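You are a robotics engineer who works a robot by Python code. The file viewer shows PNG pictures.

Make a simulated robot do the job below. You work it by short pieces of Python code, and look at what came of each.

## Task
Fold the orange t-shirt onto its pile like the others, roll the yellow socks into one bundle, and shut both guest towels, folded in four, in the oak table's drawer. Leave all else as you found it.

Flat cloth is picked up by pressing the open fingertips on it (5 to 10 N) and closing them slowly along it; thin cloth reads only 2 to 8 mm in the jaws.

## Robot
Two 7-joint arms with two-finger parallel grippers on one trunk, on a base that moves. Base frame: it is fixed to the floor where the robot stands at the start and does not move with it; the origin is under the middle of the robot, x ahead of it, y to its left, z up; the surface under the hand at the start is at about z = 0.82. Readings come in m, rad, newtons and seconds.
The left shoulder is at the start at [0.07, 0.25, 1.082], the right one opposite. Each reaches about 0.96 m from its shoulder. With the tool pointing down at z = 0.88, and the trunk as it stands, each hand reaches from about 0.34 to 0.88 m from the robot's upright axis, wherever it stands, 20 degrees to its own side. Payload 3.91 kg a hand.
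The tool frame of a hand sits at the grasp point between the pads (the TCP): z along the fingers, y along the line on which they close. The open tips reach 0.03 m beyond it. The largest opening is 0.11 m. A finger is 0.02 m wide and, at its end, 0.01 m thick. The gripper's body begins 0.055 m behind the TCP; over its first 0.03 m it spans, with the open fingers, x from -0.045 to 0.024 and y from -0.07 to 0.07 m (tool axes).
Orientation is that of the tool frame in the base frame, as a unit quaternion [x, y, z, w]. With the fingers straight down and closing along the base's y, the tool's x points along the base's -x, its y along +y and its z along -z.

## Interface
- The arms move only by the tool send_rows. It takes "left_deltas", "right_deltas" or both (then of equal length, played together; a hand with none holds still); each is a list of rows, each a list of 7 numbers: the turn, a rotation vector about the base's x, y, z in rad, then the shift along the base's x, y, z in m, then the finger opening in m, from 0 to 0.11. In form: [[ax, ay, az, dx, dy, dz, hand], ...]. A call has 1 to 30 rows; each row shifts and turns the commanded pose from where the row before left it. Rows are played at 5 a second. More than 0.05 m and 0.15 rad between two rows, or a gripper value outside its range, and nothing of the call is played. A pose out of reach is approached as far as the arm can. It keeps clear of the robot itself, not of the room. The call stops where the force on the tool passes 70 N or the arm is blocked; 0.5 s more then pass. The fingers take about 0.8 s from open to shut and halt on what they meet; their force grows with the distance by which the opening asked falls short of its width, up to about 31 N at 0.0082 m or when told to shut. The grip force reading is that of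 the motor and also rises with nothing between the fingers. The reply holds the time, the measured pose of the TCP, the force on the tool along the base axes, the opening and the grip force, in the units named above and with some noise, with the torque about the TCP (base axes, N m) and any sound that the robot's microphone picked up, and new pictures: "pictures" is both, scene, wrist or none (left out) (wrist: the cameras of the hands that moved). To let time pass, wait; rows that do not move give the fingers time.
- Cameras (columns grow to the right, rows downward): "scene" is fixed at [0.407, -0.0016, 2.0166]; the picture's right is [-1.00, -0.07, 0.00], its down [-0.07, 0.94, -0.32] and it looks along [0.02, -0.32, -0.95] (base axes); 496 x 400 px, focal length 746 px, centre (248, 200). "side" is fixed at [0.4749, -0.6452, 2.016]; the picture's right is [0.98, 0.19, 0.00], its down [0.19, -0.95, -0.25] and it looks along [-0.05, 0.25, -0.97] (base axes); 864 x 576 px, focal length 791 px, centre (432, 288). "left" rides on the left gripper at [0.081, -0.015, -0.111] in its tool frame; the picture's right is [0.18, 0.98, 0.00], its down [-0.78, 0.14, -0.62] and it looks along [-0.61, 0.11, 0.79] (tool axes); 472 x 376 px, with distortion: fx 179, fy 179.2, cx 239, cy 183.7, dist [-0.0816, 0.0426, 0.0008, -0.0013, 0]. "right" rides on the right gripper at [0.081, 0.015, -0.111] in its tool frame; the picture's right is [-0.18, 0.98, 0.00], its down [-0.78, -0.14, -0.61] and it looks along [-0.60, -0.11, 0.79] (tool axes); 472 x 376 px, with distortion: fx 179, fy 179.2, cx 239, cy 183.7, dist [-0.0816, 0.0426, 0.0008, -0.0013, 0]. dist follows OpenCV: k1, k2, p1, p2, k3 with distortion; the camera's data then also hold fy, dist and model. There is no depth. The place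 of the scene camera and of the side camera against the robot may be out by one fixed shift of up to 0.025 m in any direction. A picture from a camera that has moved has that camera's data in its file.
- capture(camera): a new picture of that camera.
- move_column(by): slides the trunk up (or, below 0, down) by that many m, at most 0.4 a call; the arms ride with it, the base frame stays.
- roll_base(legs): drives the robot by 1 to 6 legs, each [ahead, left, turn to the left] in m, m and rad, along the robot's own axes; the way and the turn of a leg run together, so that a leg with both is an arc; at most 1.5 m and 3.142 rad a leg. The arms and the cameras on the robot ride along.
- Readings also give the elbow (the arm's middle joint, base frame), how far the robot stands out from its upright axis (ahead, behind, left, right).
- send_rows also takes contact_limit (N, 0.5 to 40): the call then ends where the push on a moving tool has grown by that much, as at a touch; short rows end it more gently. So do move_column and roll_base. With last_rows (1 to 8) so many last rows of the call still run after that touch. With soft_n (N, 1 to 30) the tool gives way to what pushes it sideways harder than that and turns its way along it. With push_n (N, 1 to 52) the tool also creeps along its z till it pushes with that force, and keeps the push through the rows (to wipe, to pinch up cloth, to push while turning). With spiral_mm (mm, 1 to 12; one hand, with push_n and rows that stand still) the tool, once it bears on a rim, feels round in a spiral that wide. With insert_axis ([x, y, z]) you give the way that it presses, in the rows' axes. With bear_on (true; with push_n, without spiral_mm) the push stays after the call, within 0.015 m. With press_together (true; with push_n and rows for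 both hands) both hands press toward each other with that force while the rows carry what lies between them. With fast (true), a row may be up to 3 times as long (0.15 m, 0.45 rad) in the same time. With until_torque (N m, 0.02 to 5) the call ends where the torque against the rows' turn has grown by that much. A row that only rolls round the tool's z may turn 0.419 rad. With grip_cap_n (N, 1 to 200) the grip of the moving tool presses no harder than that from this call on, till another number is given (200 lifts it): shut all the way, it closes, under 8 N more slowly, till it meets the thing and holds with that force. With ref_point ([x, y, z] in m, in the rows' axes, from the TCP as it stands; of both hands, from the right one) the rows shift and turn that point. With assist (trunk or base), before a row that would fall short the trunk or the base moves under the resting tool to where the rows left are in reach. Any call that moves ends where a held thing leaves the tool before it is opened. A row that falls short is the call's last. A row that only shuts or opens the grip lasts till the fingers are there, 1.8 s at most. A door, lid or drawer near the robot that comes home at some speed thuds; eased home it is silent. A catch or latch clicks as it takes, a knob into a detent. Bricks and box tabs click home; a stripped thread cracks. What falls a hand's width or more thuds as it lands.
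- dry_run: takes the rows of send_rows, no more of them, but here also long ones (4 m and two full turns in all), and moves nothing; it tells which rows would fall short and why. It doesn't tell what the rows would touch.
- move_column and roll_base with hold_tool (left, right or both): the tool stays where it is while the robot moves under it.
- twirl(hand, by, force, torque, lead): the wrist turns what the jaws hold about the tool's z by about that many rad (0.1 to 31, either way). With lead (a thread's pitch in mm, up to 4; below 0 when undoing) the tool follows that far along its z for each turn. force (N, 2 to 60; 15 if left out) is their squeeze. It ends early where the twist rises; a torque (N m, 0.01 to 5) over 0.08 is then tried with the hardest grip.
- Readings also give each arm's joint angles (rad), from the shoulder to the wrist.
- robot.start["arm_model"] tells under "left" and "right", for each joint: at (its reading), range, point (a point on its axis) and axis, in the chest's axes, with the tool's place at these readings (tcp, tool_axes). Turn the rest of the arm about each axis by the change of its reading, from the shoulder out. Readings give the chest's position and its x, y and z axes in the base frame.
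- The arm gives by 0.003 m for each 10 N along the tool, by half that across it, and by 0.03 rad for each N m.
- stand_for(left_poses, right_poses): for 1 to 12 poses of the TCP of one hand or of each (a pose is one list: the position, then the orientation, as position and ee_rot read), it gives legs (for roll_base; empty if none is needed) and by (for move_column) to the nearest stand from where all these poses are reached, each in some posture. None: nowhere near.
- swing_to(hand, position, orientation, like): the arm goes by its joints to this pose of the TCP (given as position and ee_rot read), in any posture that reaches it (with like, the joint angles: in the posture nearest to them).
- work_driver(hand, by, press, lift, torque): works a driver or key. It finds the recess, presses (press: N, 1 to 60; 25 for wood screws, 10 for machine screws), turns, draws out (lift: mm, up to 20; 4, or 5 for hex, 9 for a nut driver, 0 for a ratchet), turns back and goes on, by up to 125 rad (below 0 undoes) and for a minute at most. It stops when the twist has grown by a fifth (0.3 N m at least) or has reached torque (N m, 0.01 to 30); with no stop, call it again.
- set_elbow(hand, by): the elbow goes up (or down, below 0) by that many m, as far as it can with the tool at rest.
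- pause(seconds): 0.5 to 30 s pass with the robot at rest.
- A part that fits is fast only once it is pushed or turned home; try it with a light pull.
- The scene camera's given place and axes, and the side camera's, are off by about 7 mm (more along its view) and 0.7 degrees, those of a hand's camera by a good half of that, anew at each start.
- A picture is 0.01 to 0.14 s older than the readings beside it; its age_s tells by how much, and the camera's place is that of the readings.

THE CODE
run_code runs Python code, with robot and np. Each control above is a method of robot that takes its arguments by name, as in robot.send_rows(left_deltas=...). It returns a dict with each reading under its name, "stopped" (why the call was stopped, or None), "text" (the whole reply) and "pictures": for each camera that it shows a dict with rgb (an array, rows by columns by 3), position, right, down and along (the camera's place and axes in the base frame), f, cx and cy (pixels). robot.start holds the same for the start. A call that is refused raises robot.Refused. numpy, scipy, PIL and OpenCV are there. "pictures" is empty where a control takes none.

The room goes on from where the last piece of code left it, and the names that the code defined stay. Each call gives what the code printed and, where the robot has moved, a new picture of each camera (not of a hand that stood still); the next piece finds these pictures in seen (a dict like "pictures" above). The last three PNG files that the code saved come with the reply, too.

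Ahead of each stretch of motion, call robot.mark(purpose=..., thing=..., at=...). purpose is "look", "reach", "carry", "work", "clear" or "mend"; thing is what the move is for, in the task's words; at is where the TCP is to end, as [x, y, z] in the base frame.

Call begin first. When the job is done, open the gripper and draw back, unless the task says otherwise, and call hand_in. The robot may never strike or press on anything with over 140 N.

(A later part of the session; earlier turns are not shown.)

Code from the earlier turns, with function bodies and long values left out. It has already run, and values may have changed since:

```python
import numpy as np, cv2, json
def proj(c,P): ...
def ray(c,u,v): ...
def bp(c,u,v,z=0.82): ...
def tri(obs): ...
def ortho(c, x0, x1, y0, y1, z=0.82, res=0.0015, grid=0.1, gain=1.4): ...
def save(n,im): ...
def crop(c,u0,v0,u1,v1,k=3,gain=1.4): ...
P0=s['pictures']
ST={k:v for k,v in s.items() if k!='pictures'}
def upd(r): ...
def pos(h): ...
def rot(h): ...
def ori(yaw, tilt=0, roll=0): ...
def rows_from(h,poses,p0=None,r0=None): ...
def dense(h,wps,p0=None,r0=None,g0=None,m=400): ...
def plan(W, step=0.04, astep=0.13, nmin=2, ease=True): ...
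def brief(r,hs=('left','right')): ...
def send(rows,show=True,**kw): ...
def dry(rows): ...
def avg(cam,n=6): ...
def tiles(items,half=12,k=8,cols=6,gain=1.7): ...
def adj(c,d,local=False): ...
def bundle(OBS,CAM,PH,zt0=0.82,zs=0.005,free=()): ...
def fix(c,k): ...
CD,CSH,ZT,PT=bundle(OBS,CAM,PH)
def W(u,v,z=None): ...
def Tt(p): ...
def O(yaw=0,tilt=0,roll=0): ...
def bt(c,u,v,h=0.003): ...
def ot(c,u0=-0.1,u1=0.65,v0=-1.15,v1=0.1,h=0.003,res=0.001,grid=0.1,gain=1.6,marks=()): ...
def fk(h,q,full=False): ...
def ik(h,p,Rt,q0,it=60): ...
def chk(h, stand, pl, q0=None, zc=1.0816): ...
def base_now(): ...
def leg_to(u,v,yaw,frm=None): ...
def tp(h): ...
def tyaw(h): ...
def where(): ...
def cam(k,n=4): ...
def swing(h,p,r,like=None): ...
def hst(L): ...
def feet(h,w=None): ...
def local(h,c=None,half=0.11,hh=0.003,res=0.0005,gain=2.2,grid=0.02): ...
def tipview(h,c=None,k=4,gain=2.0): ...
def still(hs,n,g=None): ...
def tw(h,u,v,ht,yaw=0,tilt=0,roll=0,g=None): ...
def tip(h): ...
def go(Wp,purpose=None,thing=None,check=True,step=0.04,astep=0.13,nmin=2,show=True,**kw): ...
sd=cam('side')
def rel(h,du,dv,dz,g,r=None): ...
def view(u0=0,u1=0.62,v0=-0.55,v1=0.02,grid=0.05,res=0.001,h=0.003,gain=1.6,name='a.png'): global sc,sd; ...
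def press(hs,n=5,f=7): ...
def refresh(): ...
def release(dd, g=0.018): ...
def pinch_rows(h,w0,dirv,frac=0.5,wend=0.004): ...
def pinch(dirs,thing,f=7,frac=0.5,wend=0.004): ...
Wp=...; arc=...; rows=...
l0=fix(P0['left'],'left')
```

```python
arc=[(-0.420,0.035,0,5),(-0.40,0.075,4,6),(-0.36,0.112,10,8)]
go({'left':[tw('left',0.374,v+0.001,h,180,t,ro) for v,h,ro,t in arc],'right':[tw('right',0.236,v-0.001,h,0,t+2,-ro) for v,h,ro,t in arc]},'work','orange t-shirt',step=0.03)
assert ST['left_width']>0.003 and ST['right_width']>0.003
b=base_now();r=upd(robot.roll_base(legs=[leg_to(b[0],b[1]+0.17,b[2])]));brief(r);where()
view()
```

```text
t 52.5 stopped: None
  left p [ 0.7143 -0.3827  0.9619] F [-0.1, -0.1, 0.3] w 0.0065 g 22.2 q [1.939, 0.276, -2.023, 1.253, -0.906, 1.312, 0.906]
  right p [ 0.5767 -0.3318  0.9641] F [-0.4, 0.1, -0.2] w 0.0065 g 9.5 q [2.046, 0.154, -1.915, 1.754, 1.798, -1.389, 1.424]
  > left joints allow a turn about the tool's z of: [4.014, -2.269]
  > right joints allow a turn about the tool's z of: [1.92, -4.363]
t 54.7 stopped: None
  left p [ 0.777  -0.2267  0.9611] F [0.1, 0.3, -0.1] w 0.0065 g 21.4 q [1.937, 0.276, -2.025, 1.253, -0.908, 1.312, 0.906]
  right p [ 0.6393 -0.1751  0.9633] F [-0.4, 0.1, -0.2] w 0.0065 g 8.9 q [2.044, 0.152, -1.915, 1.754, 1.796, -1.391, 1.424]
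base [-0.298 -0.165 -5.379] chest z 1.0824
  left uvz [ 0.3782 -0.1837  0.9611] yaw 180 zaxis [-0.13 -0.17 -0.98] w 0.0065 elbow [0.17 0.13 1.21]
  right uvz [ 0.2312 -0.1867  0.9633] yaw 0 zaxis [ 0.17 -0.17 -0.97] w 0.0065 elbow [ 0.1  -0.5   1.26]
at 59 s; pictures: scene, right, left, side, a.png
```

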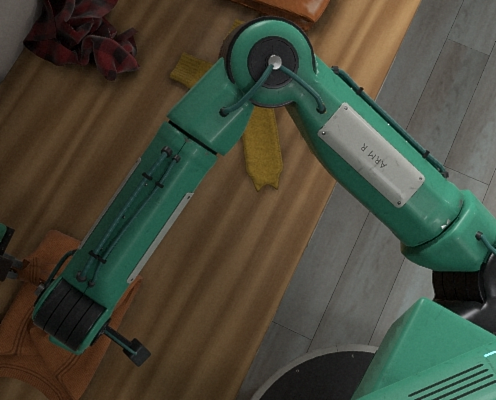

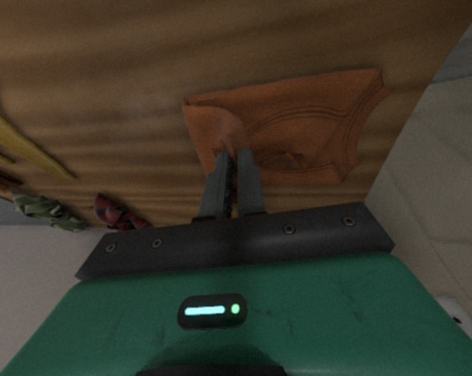

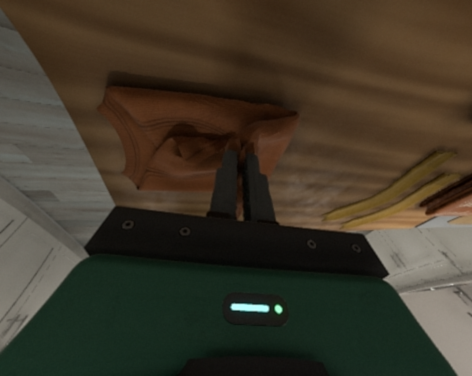

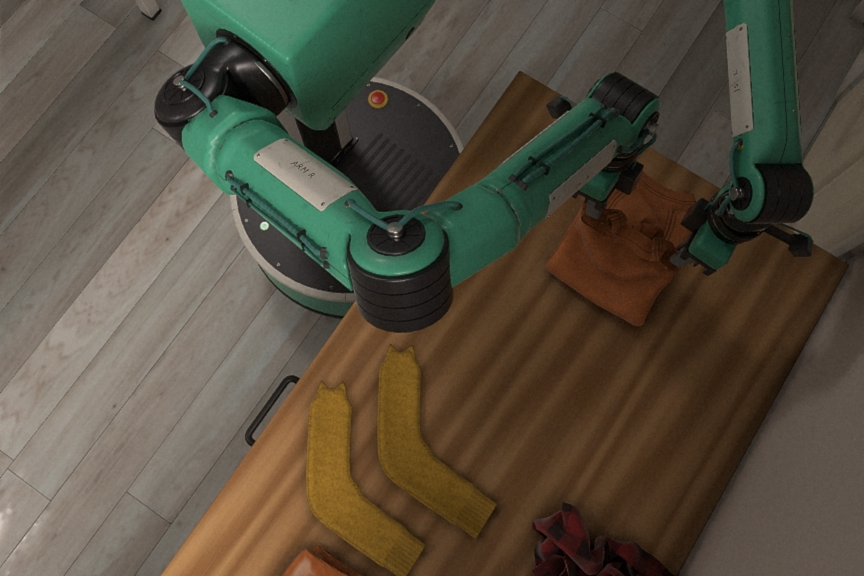

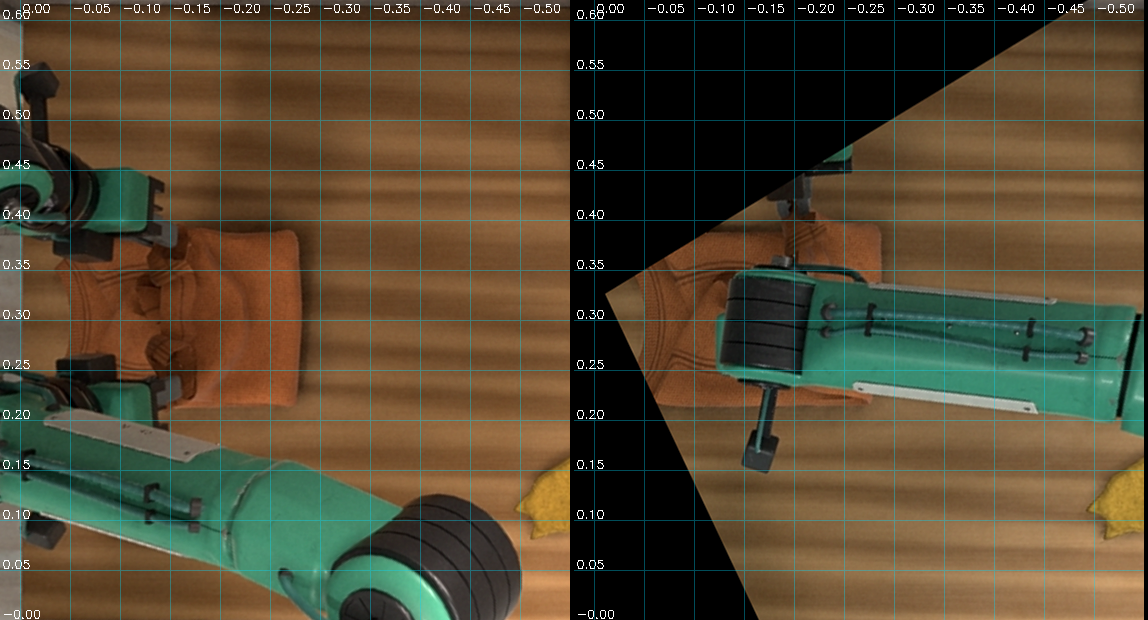

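```python
cl=cam('left');cr=cam('right')
save('a.png',crop(sd,530,140,740,340,k=5,gain=1.8))
save('b.png',np.vstack([crop(cl,80,60,330,220,k=4,gain=2.6),crop(cr,160,50,410,210,k=4,gain=2.0)]))
```

```text
at 65 s; pictures: a.png, b.png
```

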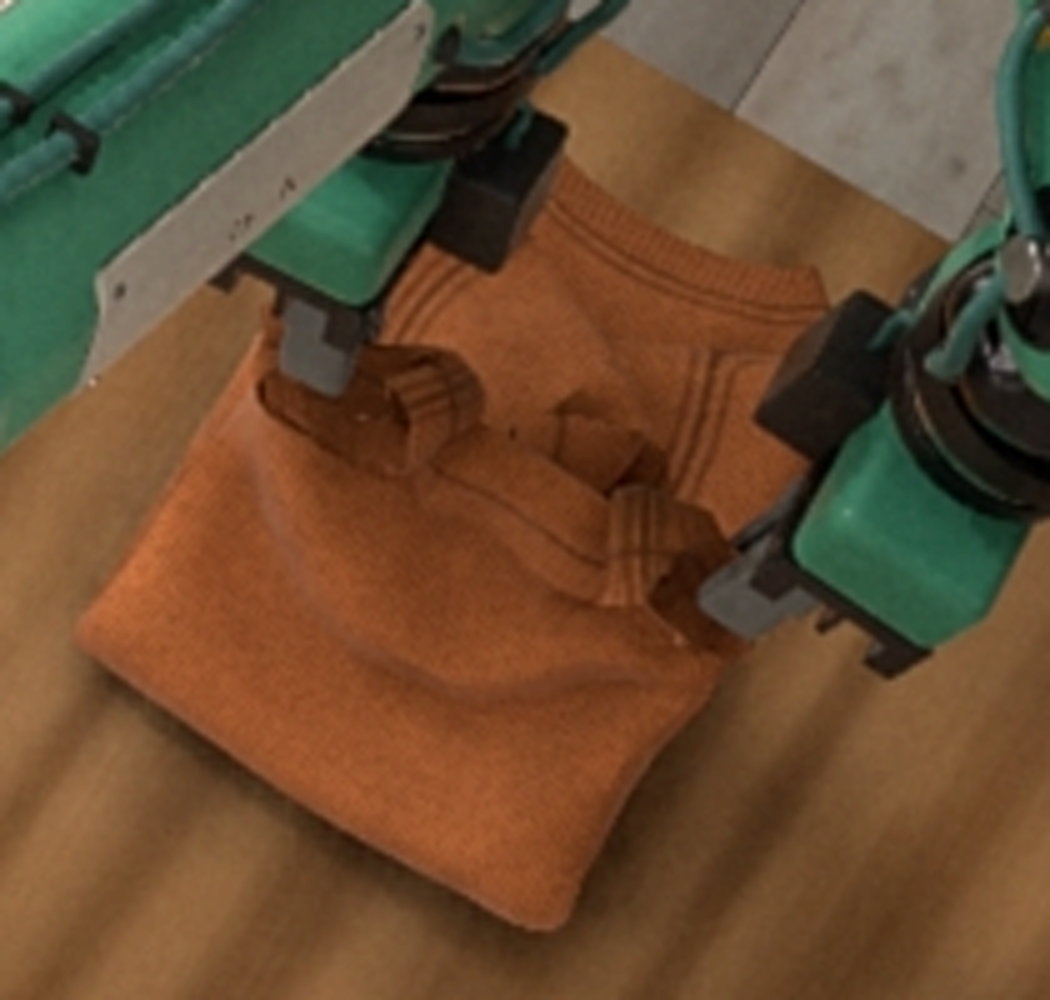

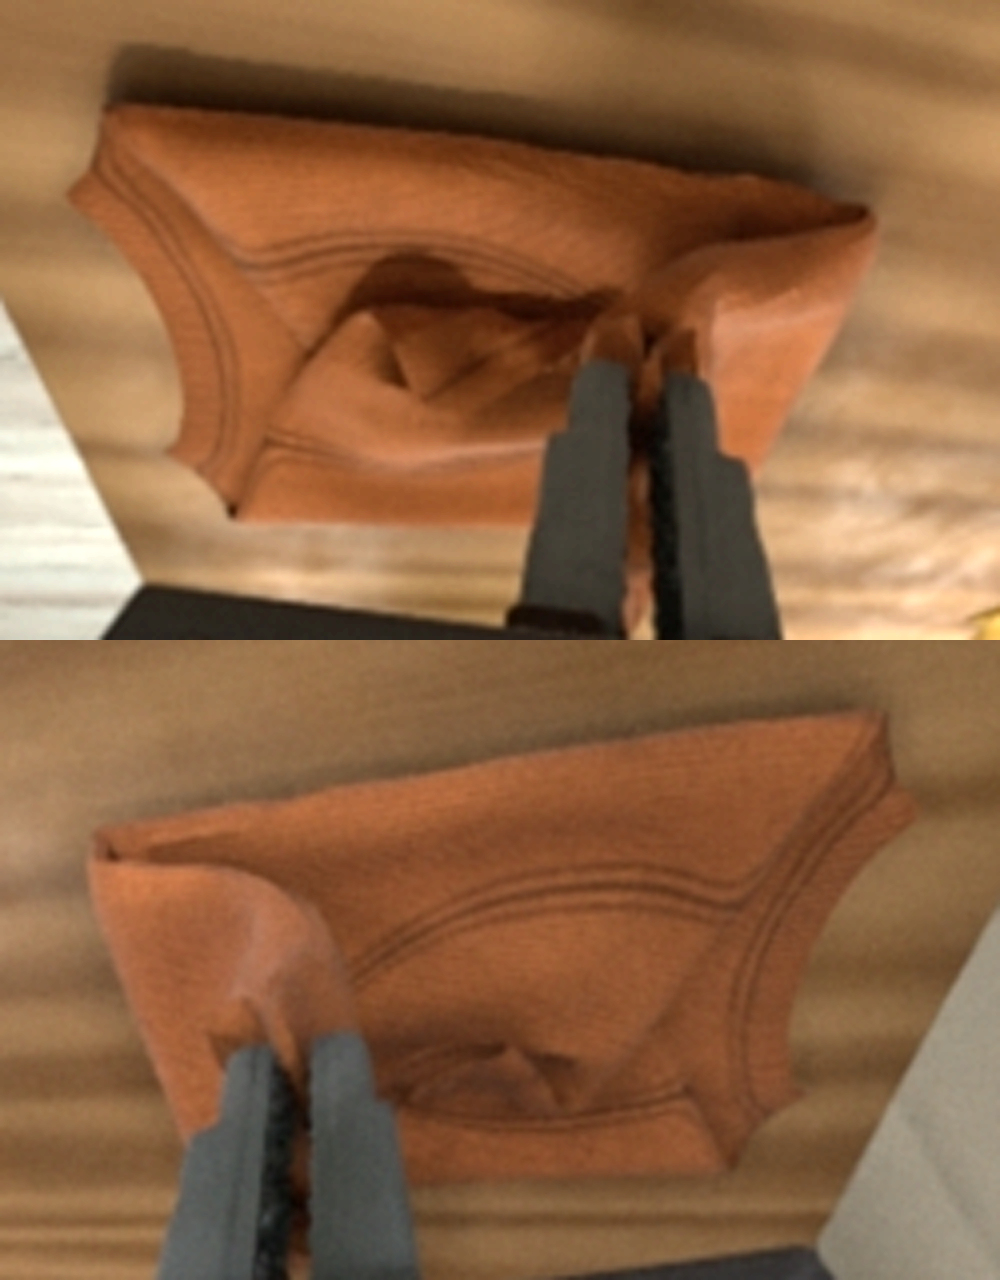

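```python
arc=[(-0.135,0.078,26,10),(-0.101,0.03,38,10)]
go({'left':[tw('left',0.372,v+0.001,h,180,t,ro) for v,h,ro,t in arc],'right':[tw('right',0.232,v-0.001,h,0,t+2,-ro) for v,h,ro,t in arc]},'work','orange t-shirt',step=0.025,astep=0.1)
print(tip('left'),tip('right'))
sd=cam('side',2);sc=cam('scene',2)
save('a.png',hst([ot(sd,0.15,0.45,-0.33,0.02,grid=0.05,res=0.0006,h=0.012),ot(sc,0.15,0.45,-0.33,0.02,grid=0.05,res=0.0006,h=0.012)]))
```

```text
t 67.0 stopped: None
  left p [ 0.8124 -0.1319  0.8759] F [0.3, 0.2, 0.5] w 0.0061 g 19.4 q [1.677, 0.686, -1.885, 1.438, -0.801, 1.014, 0.618]
  right p [ 0.6735 -0.0793  0.8787] F [-0.4, -0.3, 0.0] w 0.0061 g 7.9 q [1.904, -0.379, -2.082, 1.309, 1.806, -1.71, 1.508]
  > left joints allow a turn about the tool's z of: [3.84, -2.793]
  > right joints allow a turn about the tool's z of: [0.524, -4.363]
[ 0.3718757  -0.10090821  0.02957788] [ 0.2323427  -0.10339738  0.02947715]
at 69 s; pictures: scene, right, left, side, a.png
```

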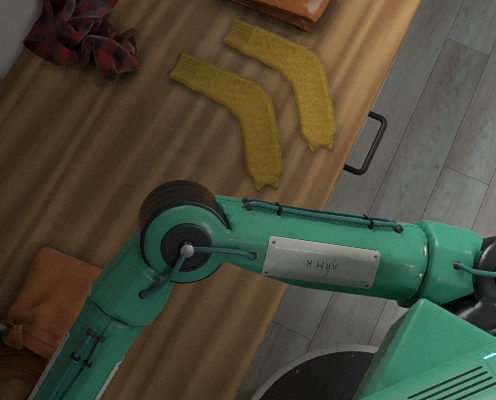

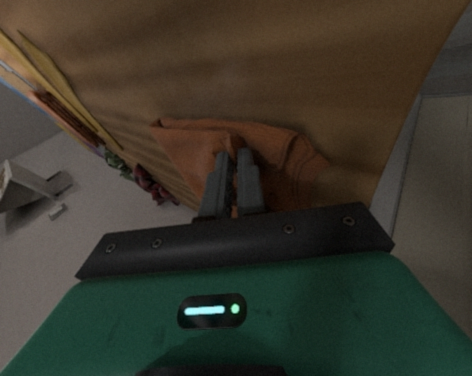

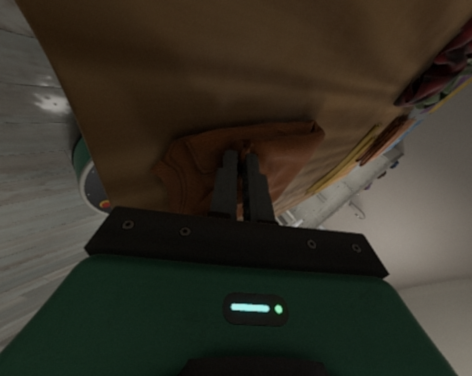

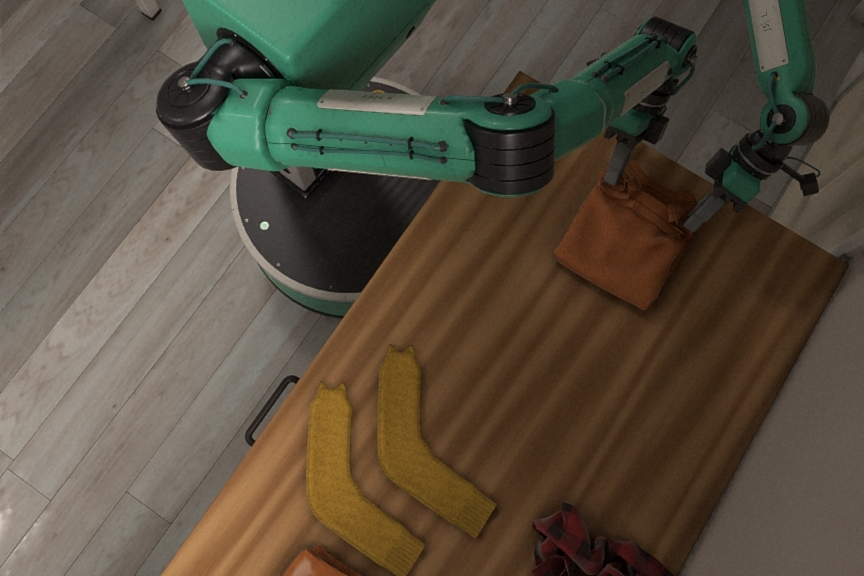

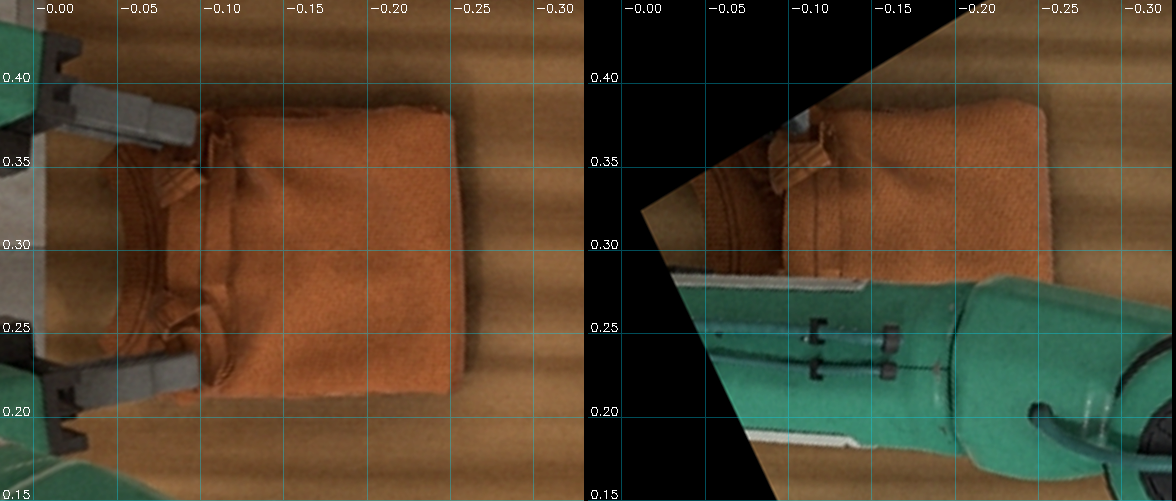

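```python
robot.mark(purpose='clear',thing='orange t-shirt',at=W(0.372,-0.07,0.9).tolist())
release({'left':[0,-0.003,0.004],'right':[0,-0.003,0.004]},g=0.02)
Wp={'left':[tw('left',0.372,-0.068,0.04,180,10,28,0.024),tw('left',0.372,-0.06,0.055,180,8,12,0.04),tw('left',0.372,-0.078,0.045,180,4,0,0.05)],
    'right':[tw('right',0.232,-0.07,0.04,0,12,-28,0.024),tw('right',0.232,-0.06,0.055,0,9,-12,0.04),tw('right',0.232,-0.078,0.045,0,4,0,0.05)]}
go(Wp,'reach','orange t-shirt',step=0.02,astep=0.1)
sd=cam('side',3);sc=cam('scene',3)
save('a.png',hst([ot(sd,0.15,0.45,-0.33,0.02,grid=0.05,res=0.0006,h=0.012),ot(sc,0.15,0.45,-0.33,0.02,grid=0.05,res=0.0006,h=0.012)]))
save('b.png',hst([local('left',hh=0.012),local('right',hh=0.012)]))
```

```text
released [('left', 0.0201, 0.1), ('right', 0.0201, 0.0)]
t 74.2 stopped: None
  left p [ 0.8126 -0.1275  0.8988] F [-0.3, 0.1, 0.1] w 0.0509 g 0.0 q [1.936, 0.429, -2.135, 1.429, -1.107, 1.281, 0.911]
  right p [ 0.6785 -0.0733  0.9004] F [-0.3, 0.2, 0.1] w 0.0513 g 0.1 q [1.838, -0.026, -1.838, 1.555, 1.772, -1.302, 1.433]
  > left joints allow a turn about the tool's z of: [3.84, -2.269]
  > right joints allow a turn about the tool's z of: [1.571, -4.363]
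at 74 s; pictures: scene, right, left, side, a.png, b.png
```

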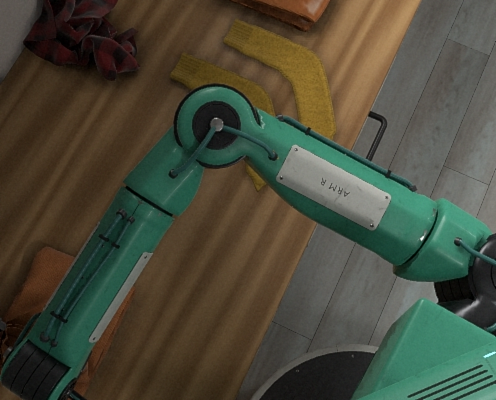

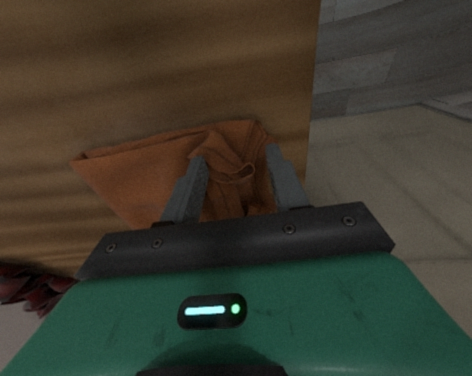

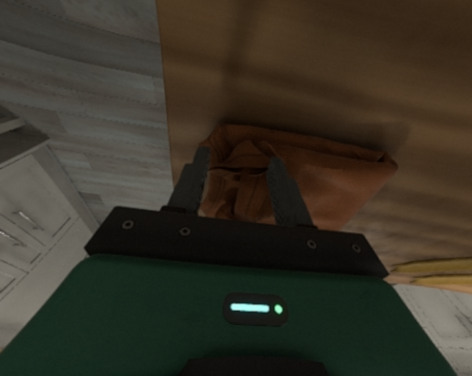

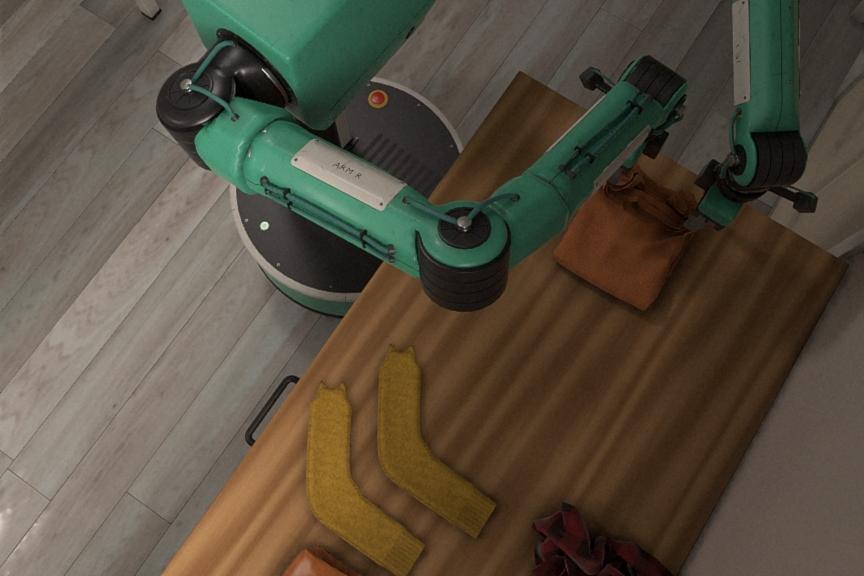

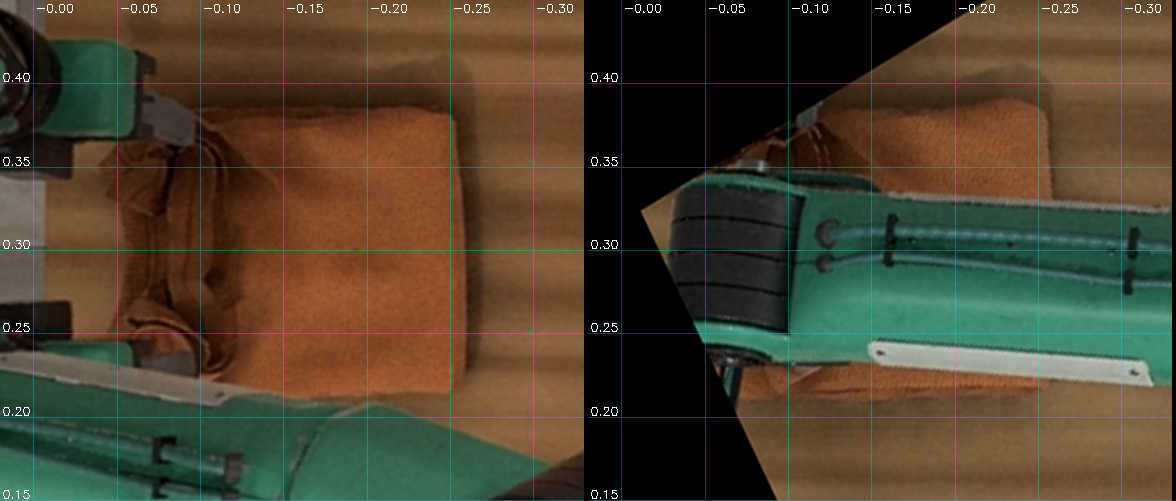

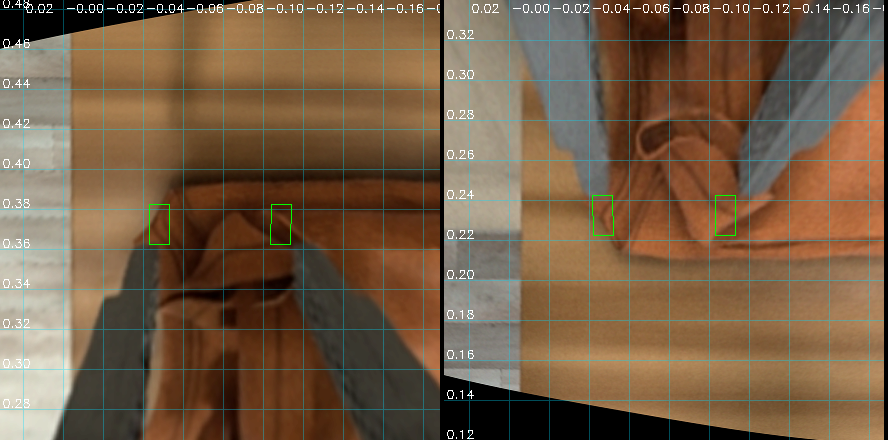

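```python
cl=cam('left',6);cr=cam('right',6);sd=cam('side',8)
save('a.png',crop(sd,570,140,720,280,k=7,gain=2.4))
save('b.png',np.vstack([crop(cl,170,105,370,225,k=6,gain=3.2),crop(cr,110,105,310,225,k=6,gain=2.4)]))
```

```text
at 74 s; pictures: a.png, b.png
```

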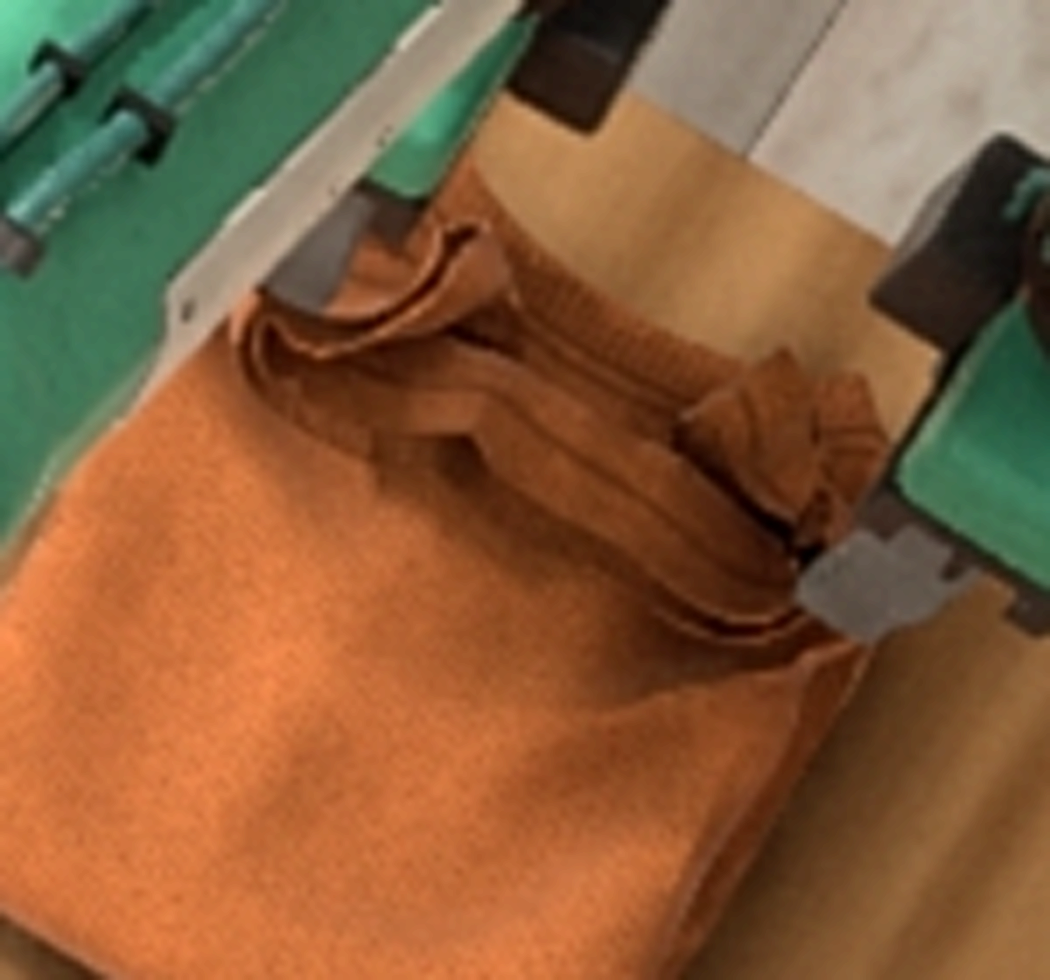

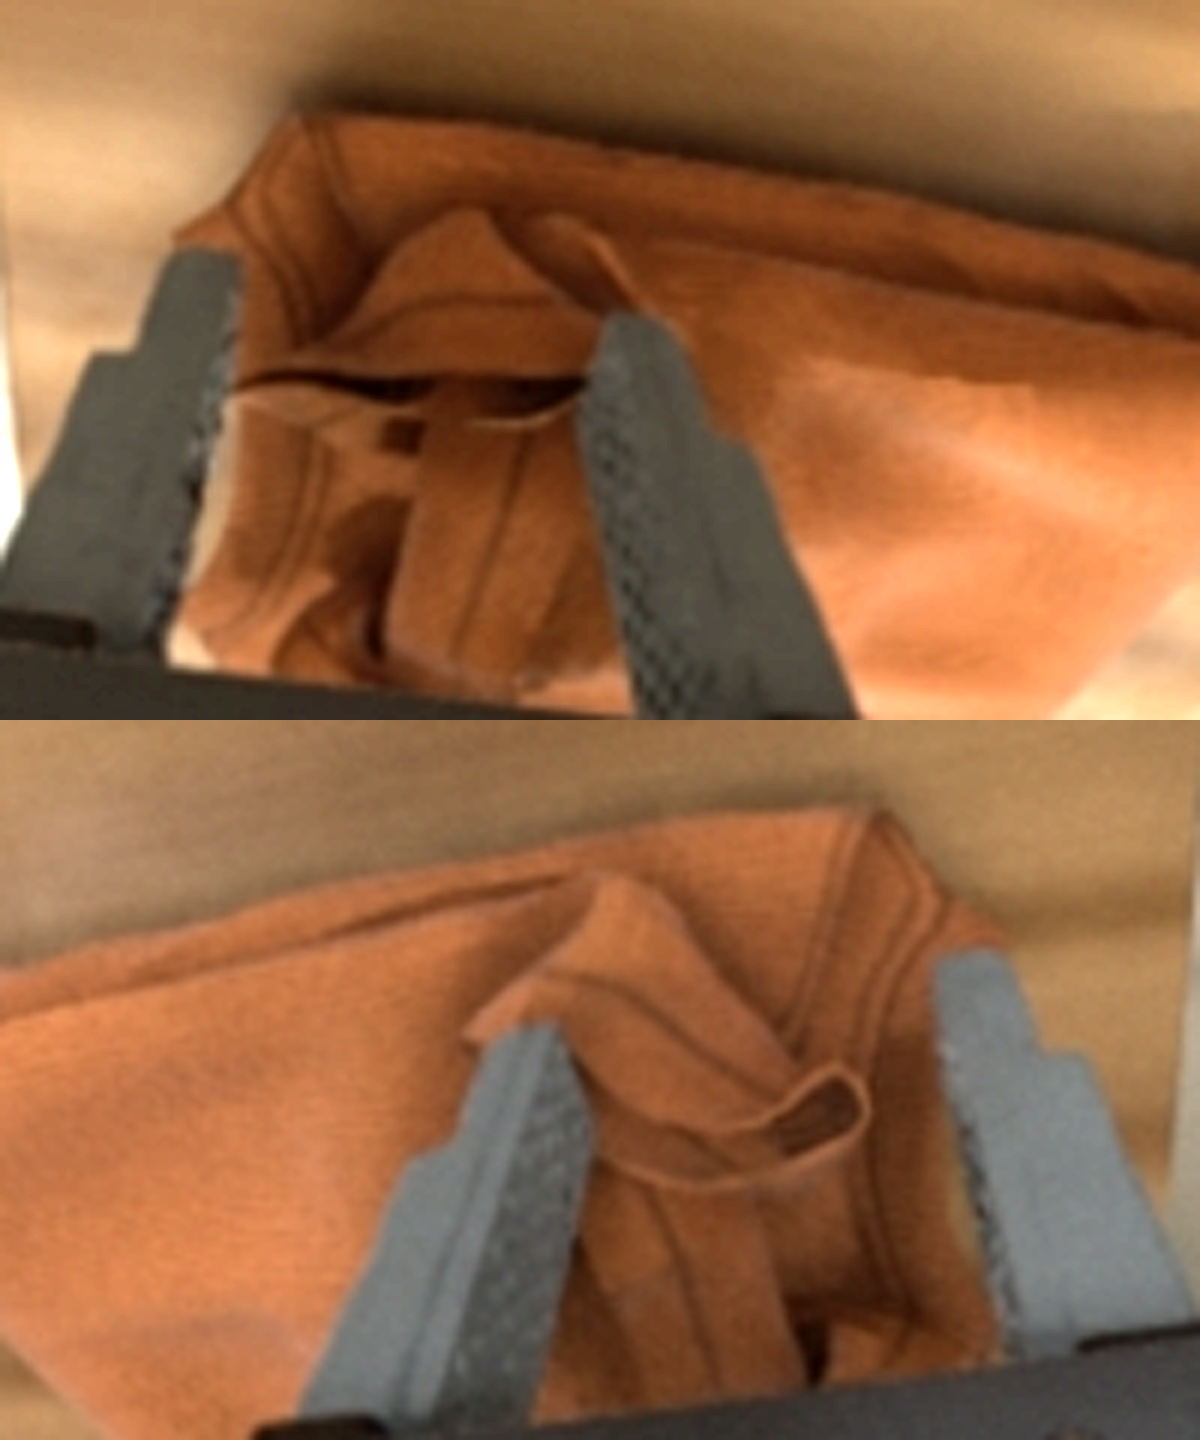

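```python
def T3(obs,nm=''):
    p,e=tri(obs);t=Tt(p);t[2]-=ZT;print(nm,t.round(3),e);return t
SD=lambda x,y:(sd,570+x/7,140+y/7); CL=lambda x,y:(cl,170+x/6,105+y/6); CR=lambda x,y:(cr,110+x/6,105+(y-720)/6)
T3([SD(470,232),CR(845,1070)],'near loop')
T3([SD(240,345),CR(465,1040)],'near tail corner')
T3([SD(478,430),CL(520,680)],'mid kink')
T3([SD(785,352),CL(290,360)],'far flap tip a')
T3([SD(680,420),CL(235,400)],'far flap tip b')
T3([SD(860,378),CL(178,238)],'far neck')
T3([SD(470,160),CR(1010,945)],'near neck')
T3([SD(865,648),CL(560,218)],'far corner')
def epi(c1,u,v,c2,hs=(0,0.01,0.02,0.03,0.04)):
    return [proj(c2,bp(c1,u,v,ZT+h))[0] for h in hs]
im=crop(sd,570,140,720,280,k=7,gain=2.4)
for c,pts in((cl,[(800,265),(1000,300),(700,245)]),(cr,[(400,930),(200,985),(520,895)])):
    for x,y in pts:
        _,u,v=(CL if c is cl else CR)(x,y)
        for i,q in enumerate(epi(c,u,v,sd)): cv2.circle(im,tuple(np.int32((q-[570,140])*7+3)),3,(0,255,255) if i else (255,255,255),-1)
save('a.png',im)
```

```text
near loop [ 0.258 -0.065  0.021] [array([-1.1,  0.6]), array([1.5, 1. ])]
near tail corner [ 0.23  -0.122  0.034] [array([0.4, 0. ]), array([-0.5, -0.5])]
mid kink [ 0.285 -0.115  0.039] [array([-0.,  1.]), array([-0.9,  0.6])]
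far flap tip a [ 0.337 -0.053  0.015] [array([-0.3,  4.5]), array([-5.4,  3.1])]
far flap tip b [ 0.32  -0.055 -0.006] [array([ 0.9, -5.1]), array([ 5.9, -2.8])]
far neck [ 0.353 -0.033 -0.003] [array([-0.1,  0.6]), array([-0.7,  0.4])]
near neck [ 0.25  -0.034 -0.003] [array([ 0.5, -0.2]), array([-0.7, -0.4])]
far corner [ 0.383 -0.1    0.019] [array([-0.1, -0.2]), array([ 0.4, -0.3])]
at 74 s; pictures: a.png
```

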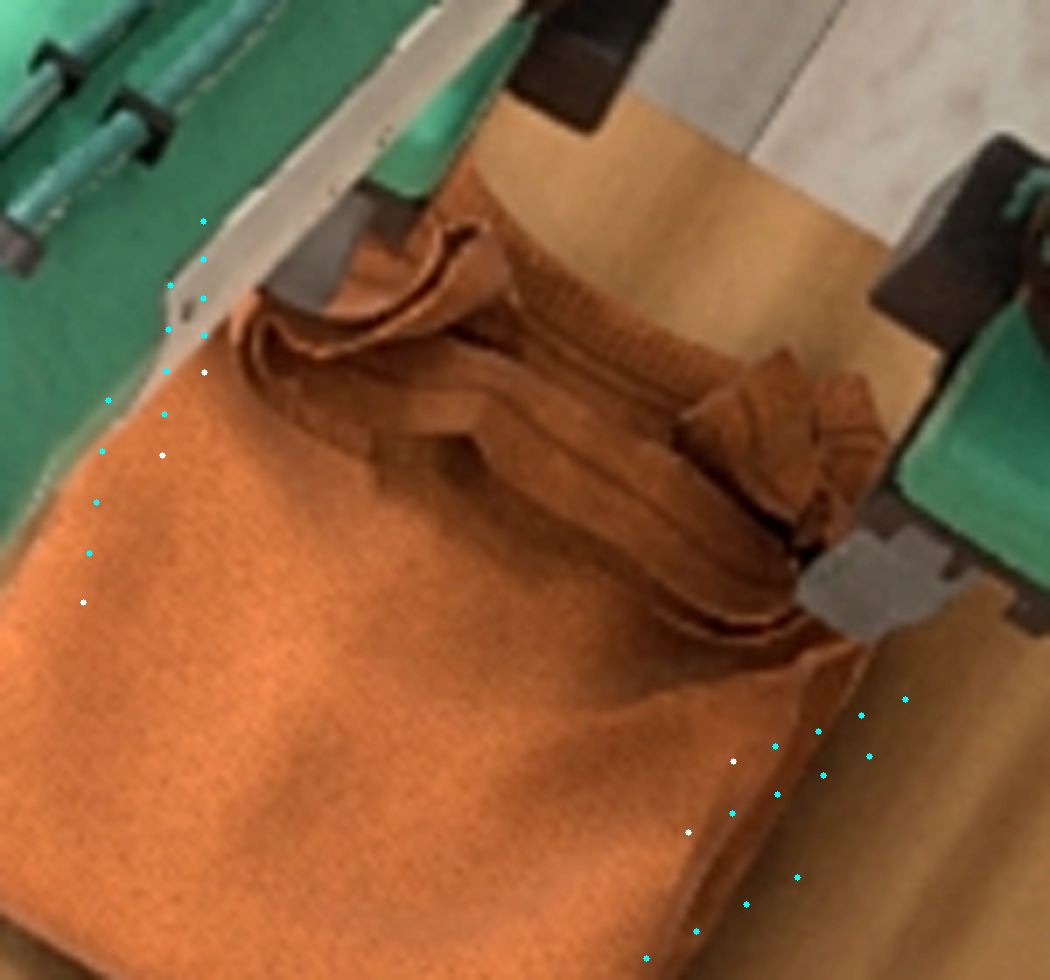

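```python
def lead(v,h,ro): return v-0.03*np.cos(np.radians(ro)),h+0.035*np.sin(np.radians(ro))
path=[(-0.095,0.052,8),(-0.136,0.043,15),(-0.140,0.025,15),(-0.10,0.019,15),(-0.07,0.015,14),(-0.052,0.014,10)]
Wp={'left':[tw('left',0.368,*lead(v,h,ro),180,4,ro,0.05) for v,h,ro in path],'right':[tw('right',0.236,*lead(v,h,ro),0,4,-ro,0.05) for v,h,ro in path]}
go(Wp,'work','orange t-shirt',step=0.016,astep=0.1)
cl=cam('left',4);cr=cam('right',4);sd=cam('side',6)
save('a.png',hst([crop(sd,540,140,720,320,k=4,gain=2.2),ot(sd,0.15,0.45,-0.33,0.02,grid=0.05,res=0.0006,h=0.012)]))
save('b.png',np.vstack([crop(cl,170,105,370,225,k=5,gain=3.2),crop(cr,110,105,310,225,k=5,gain=2.4)]))
```

```text
t 77.5 stopped: None
  left p [ 0.8096 -0.1233  0.8727] F [0.0, 0.0, 0.1] w 0.0483 g 0.1 q [1.871, 0.525, -2.094, 1.484, -1.093, 1.138, 0.876]
  right p [ 0.6829 -0.0733  0.8758] F [-0.6, 0.2, 0.1] w 0.0513 g 0.1 q [1.827, -0.129, -1.904, 1.456, 1.778, -1.41, 1.429]
  > left joints allow a turn about the tool's z of: [3.84, -2.269]
  > right joints allow a turn about the tool's z of: [1.571, -4.363]
at 81 s; pictures: scene, right, left, side, a.png, b.png
```

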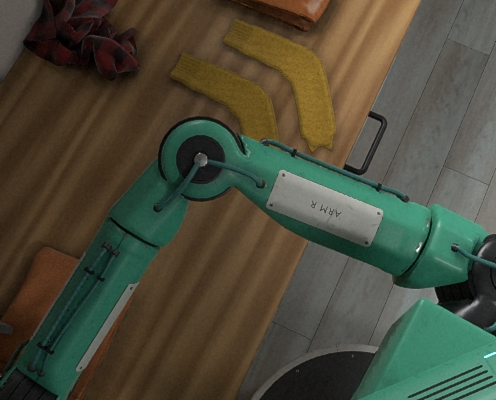

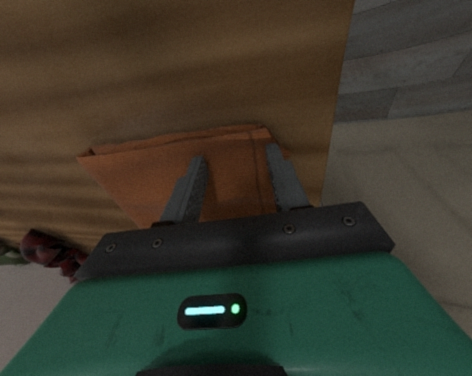

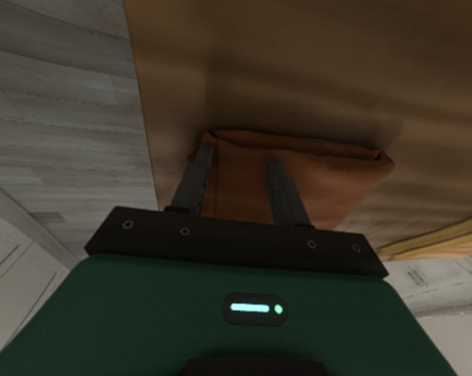

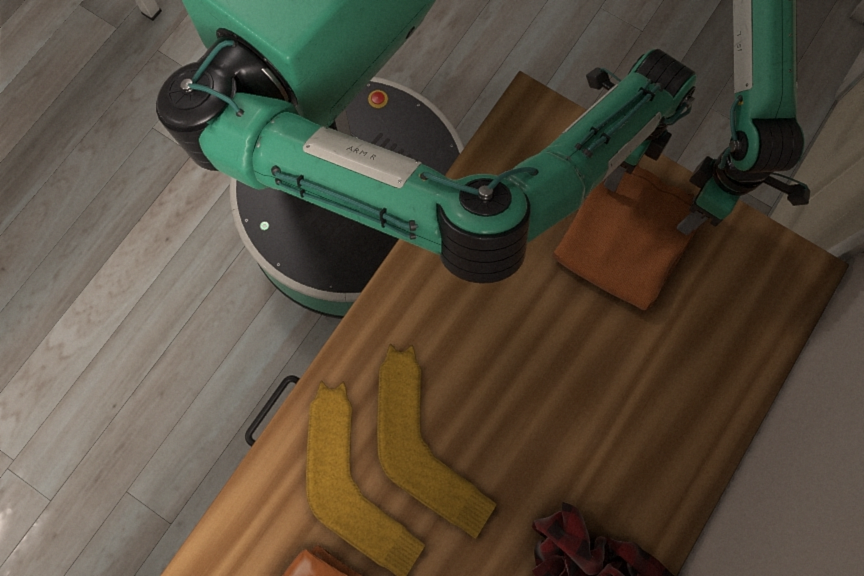

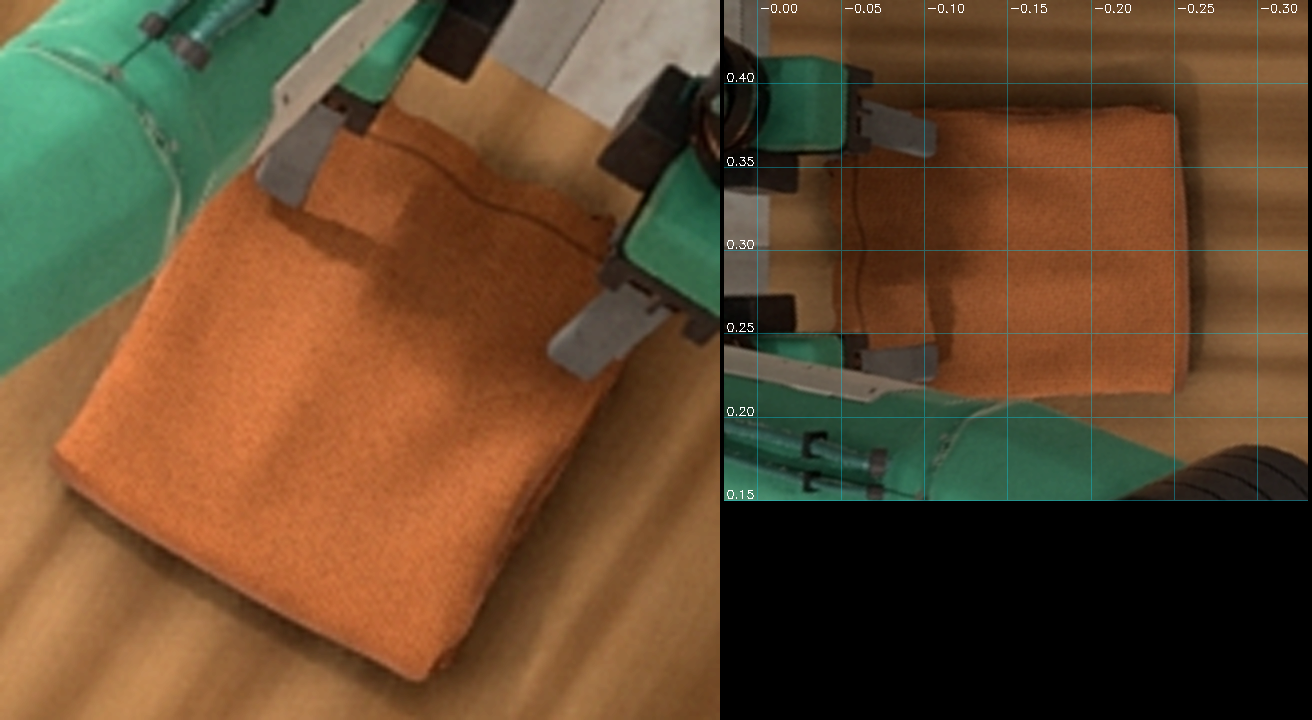

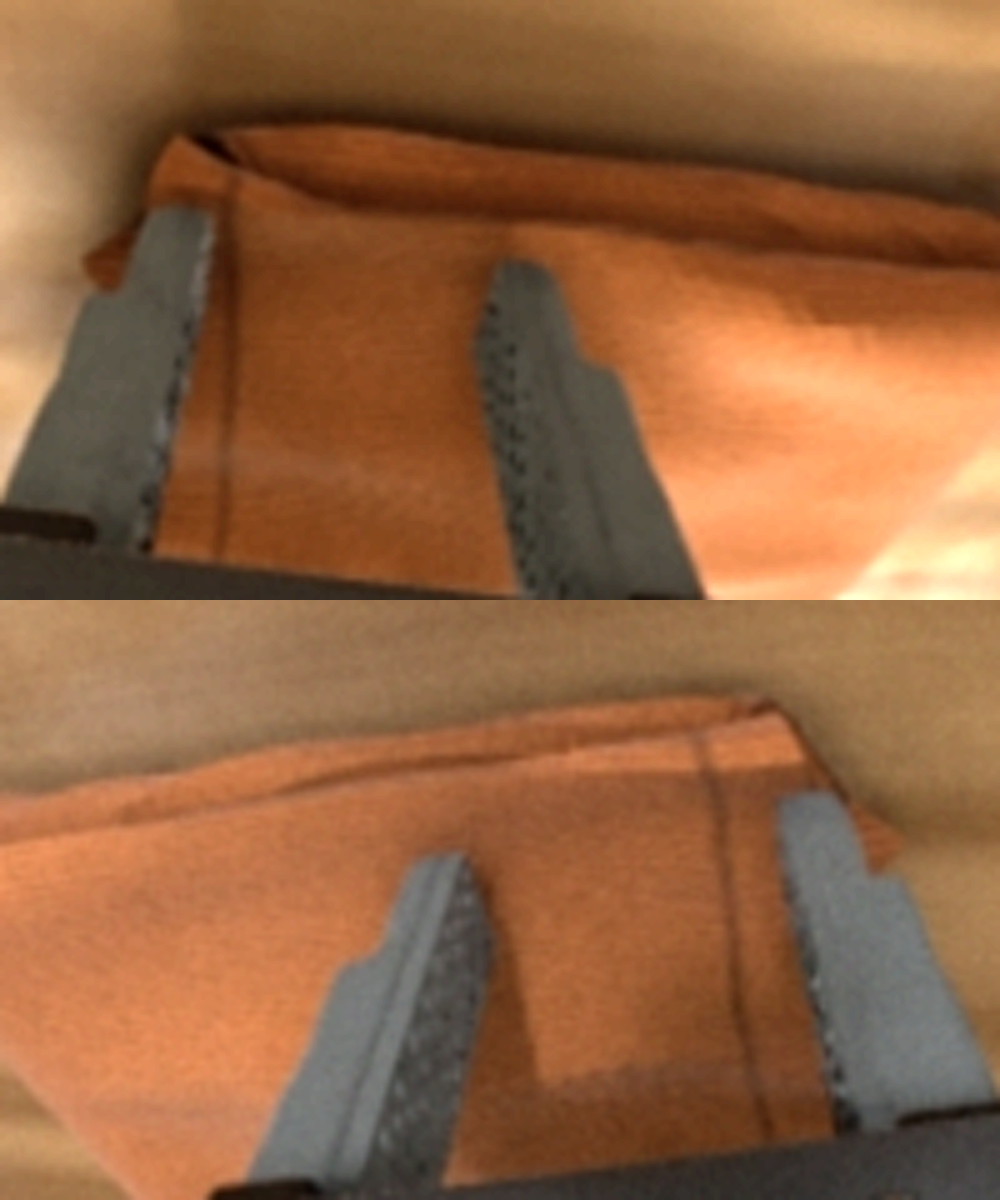

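```python
go({'left':[tw('left',0.368,-0.082,0.014,180,3,0,0.05)],'right':[tw('right',0.235,-0.082,0.014,0,3,0,0.05)]},'reach','orange t-shirt',show=False)
pinch({'left':[0,-1],'right':[0,-1]},'orange t-shirt',f=8,wend=0.012,frac=0.42)
cl=cam('left',3);cr=cam('right',3);sd=cam('side',3)
save('a.png',hst([crop(sd,540,140,720,320,k=4,gain=2.2),ot(sd,0.15,0.45,-0.33,0.02,grid=0.05,res=0.0006,h=0.012)]))
save('b.png',np.vstack([crop(cl,170,105,370,225,k=5,gain=3.2),crop(cr,110,105,310,225,k=5,gain=2.4)]))
```

```text
press [('left', array([ 0.3672, -0.0829,  0.0065]), [0.4, -0.1, 7.6]), ('right', array([ 0.2352, -0.0822,  0.0064]), [-0.5, 0.0, 6.2])] None
pinch None [('left', array([ 0.3672, -0.0978,  0.0075]), 0.0095, 31.0, [-0.8, 2.6, 8.0]), ('right', array([ 0.236 , -0.0974,  0.0069]), 0.011, 31.5, [1.5, 1.2, 6.4])]
at 87 s; pictures: scene, right, left, side, a.png, b.png
```

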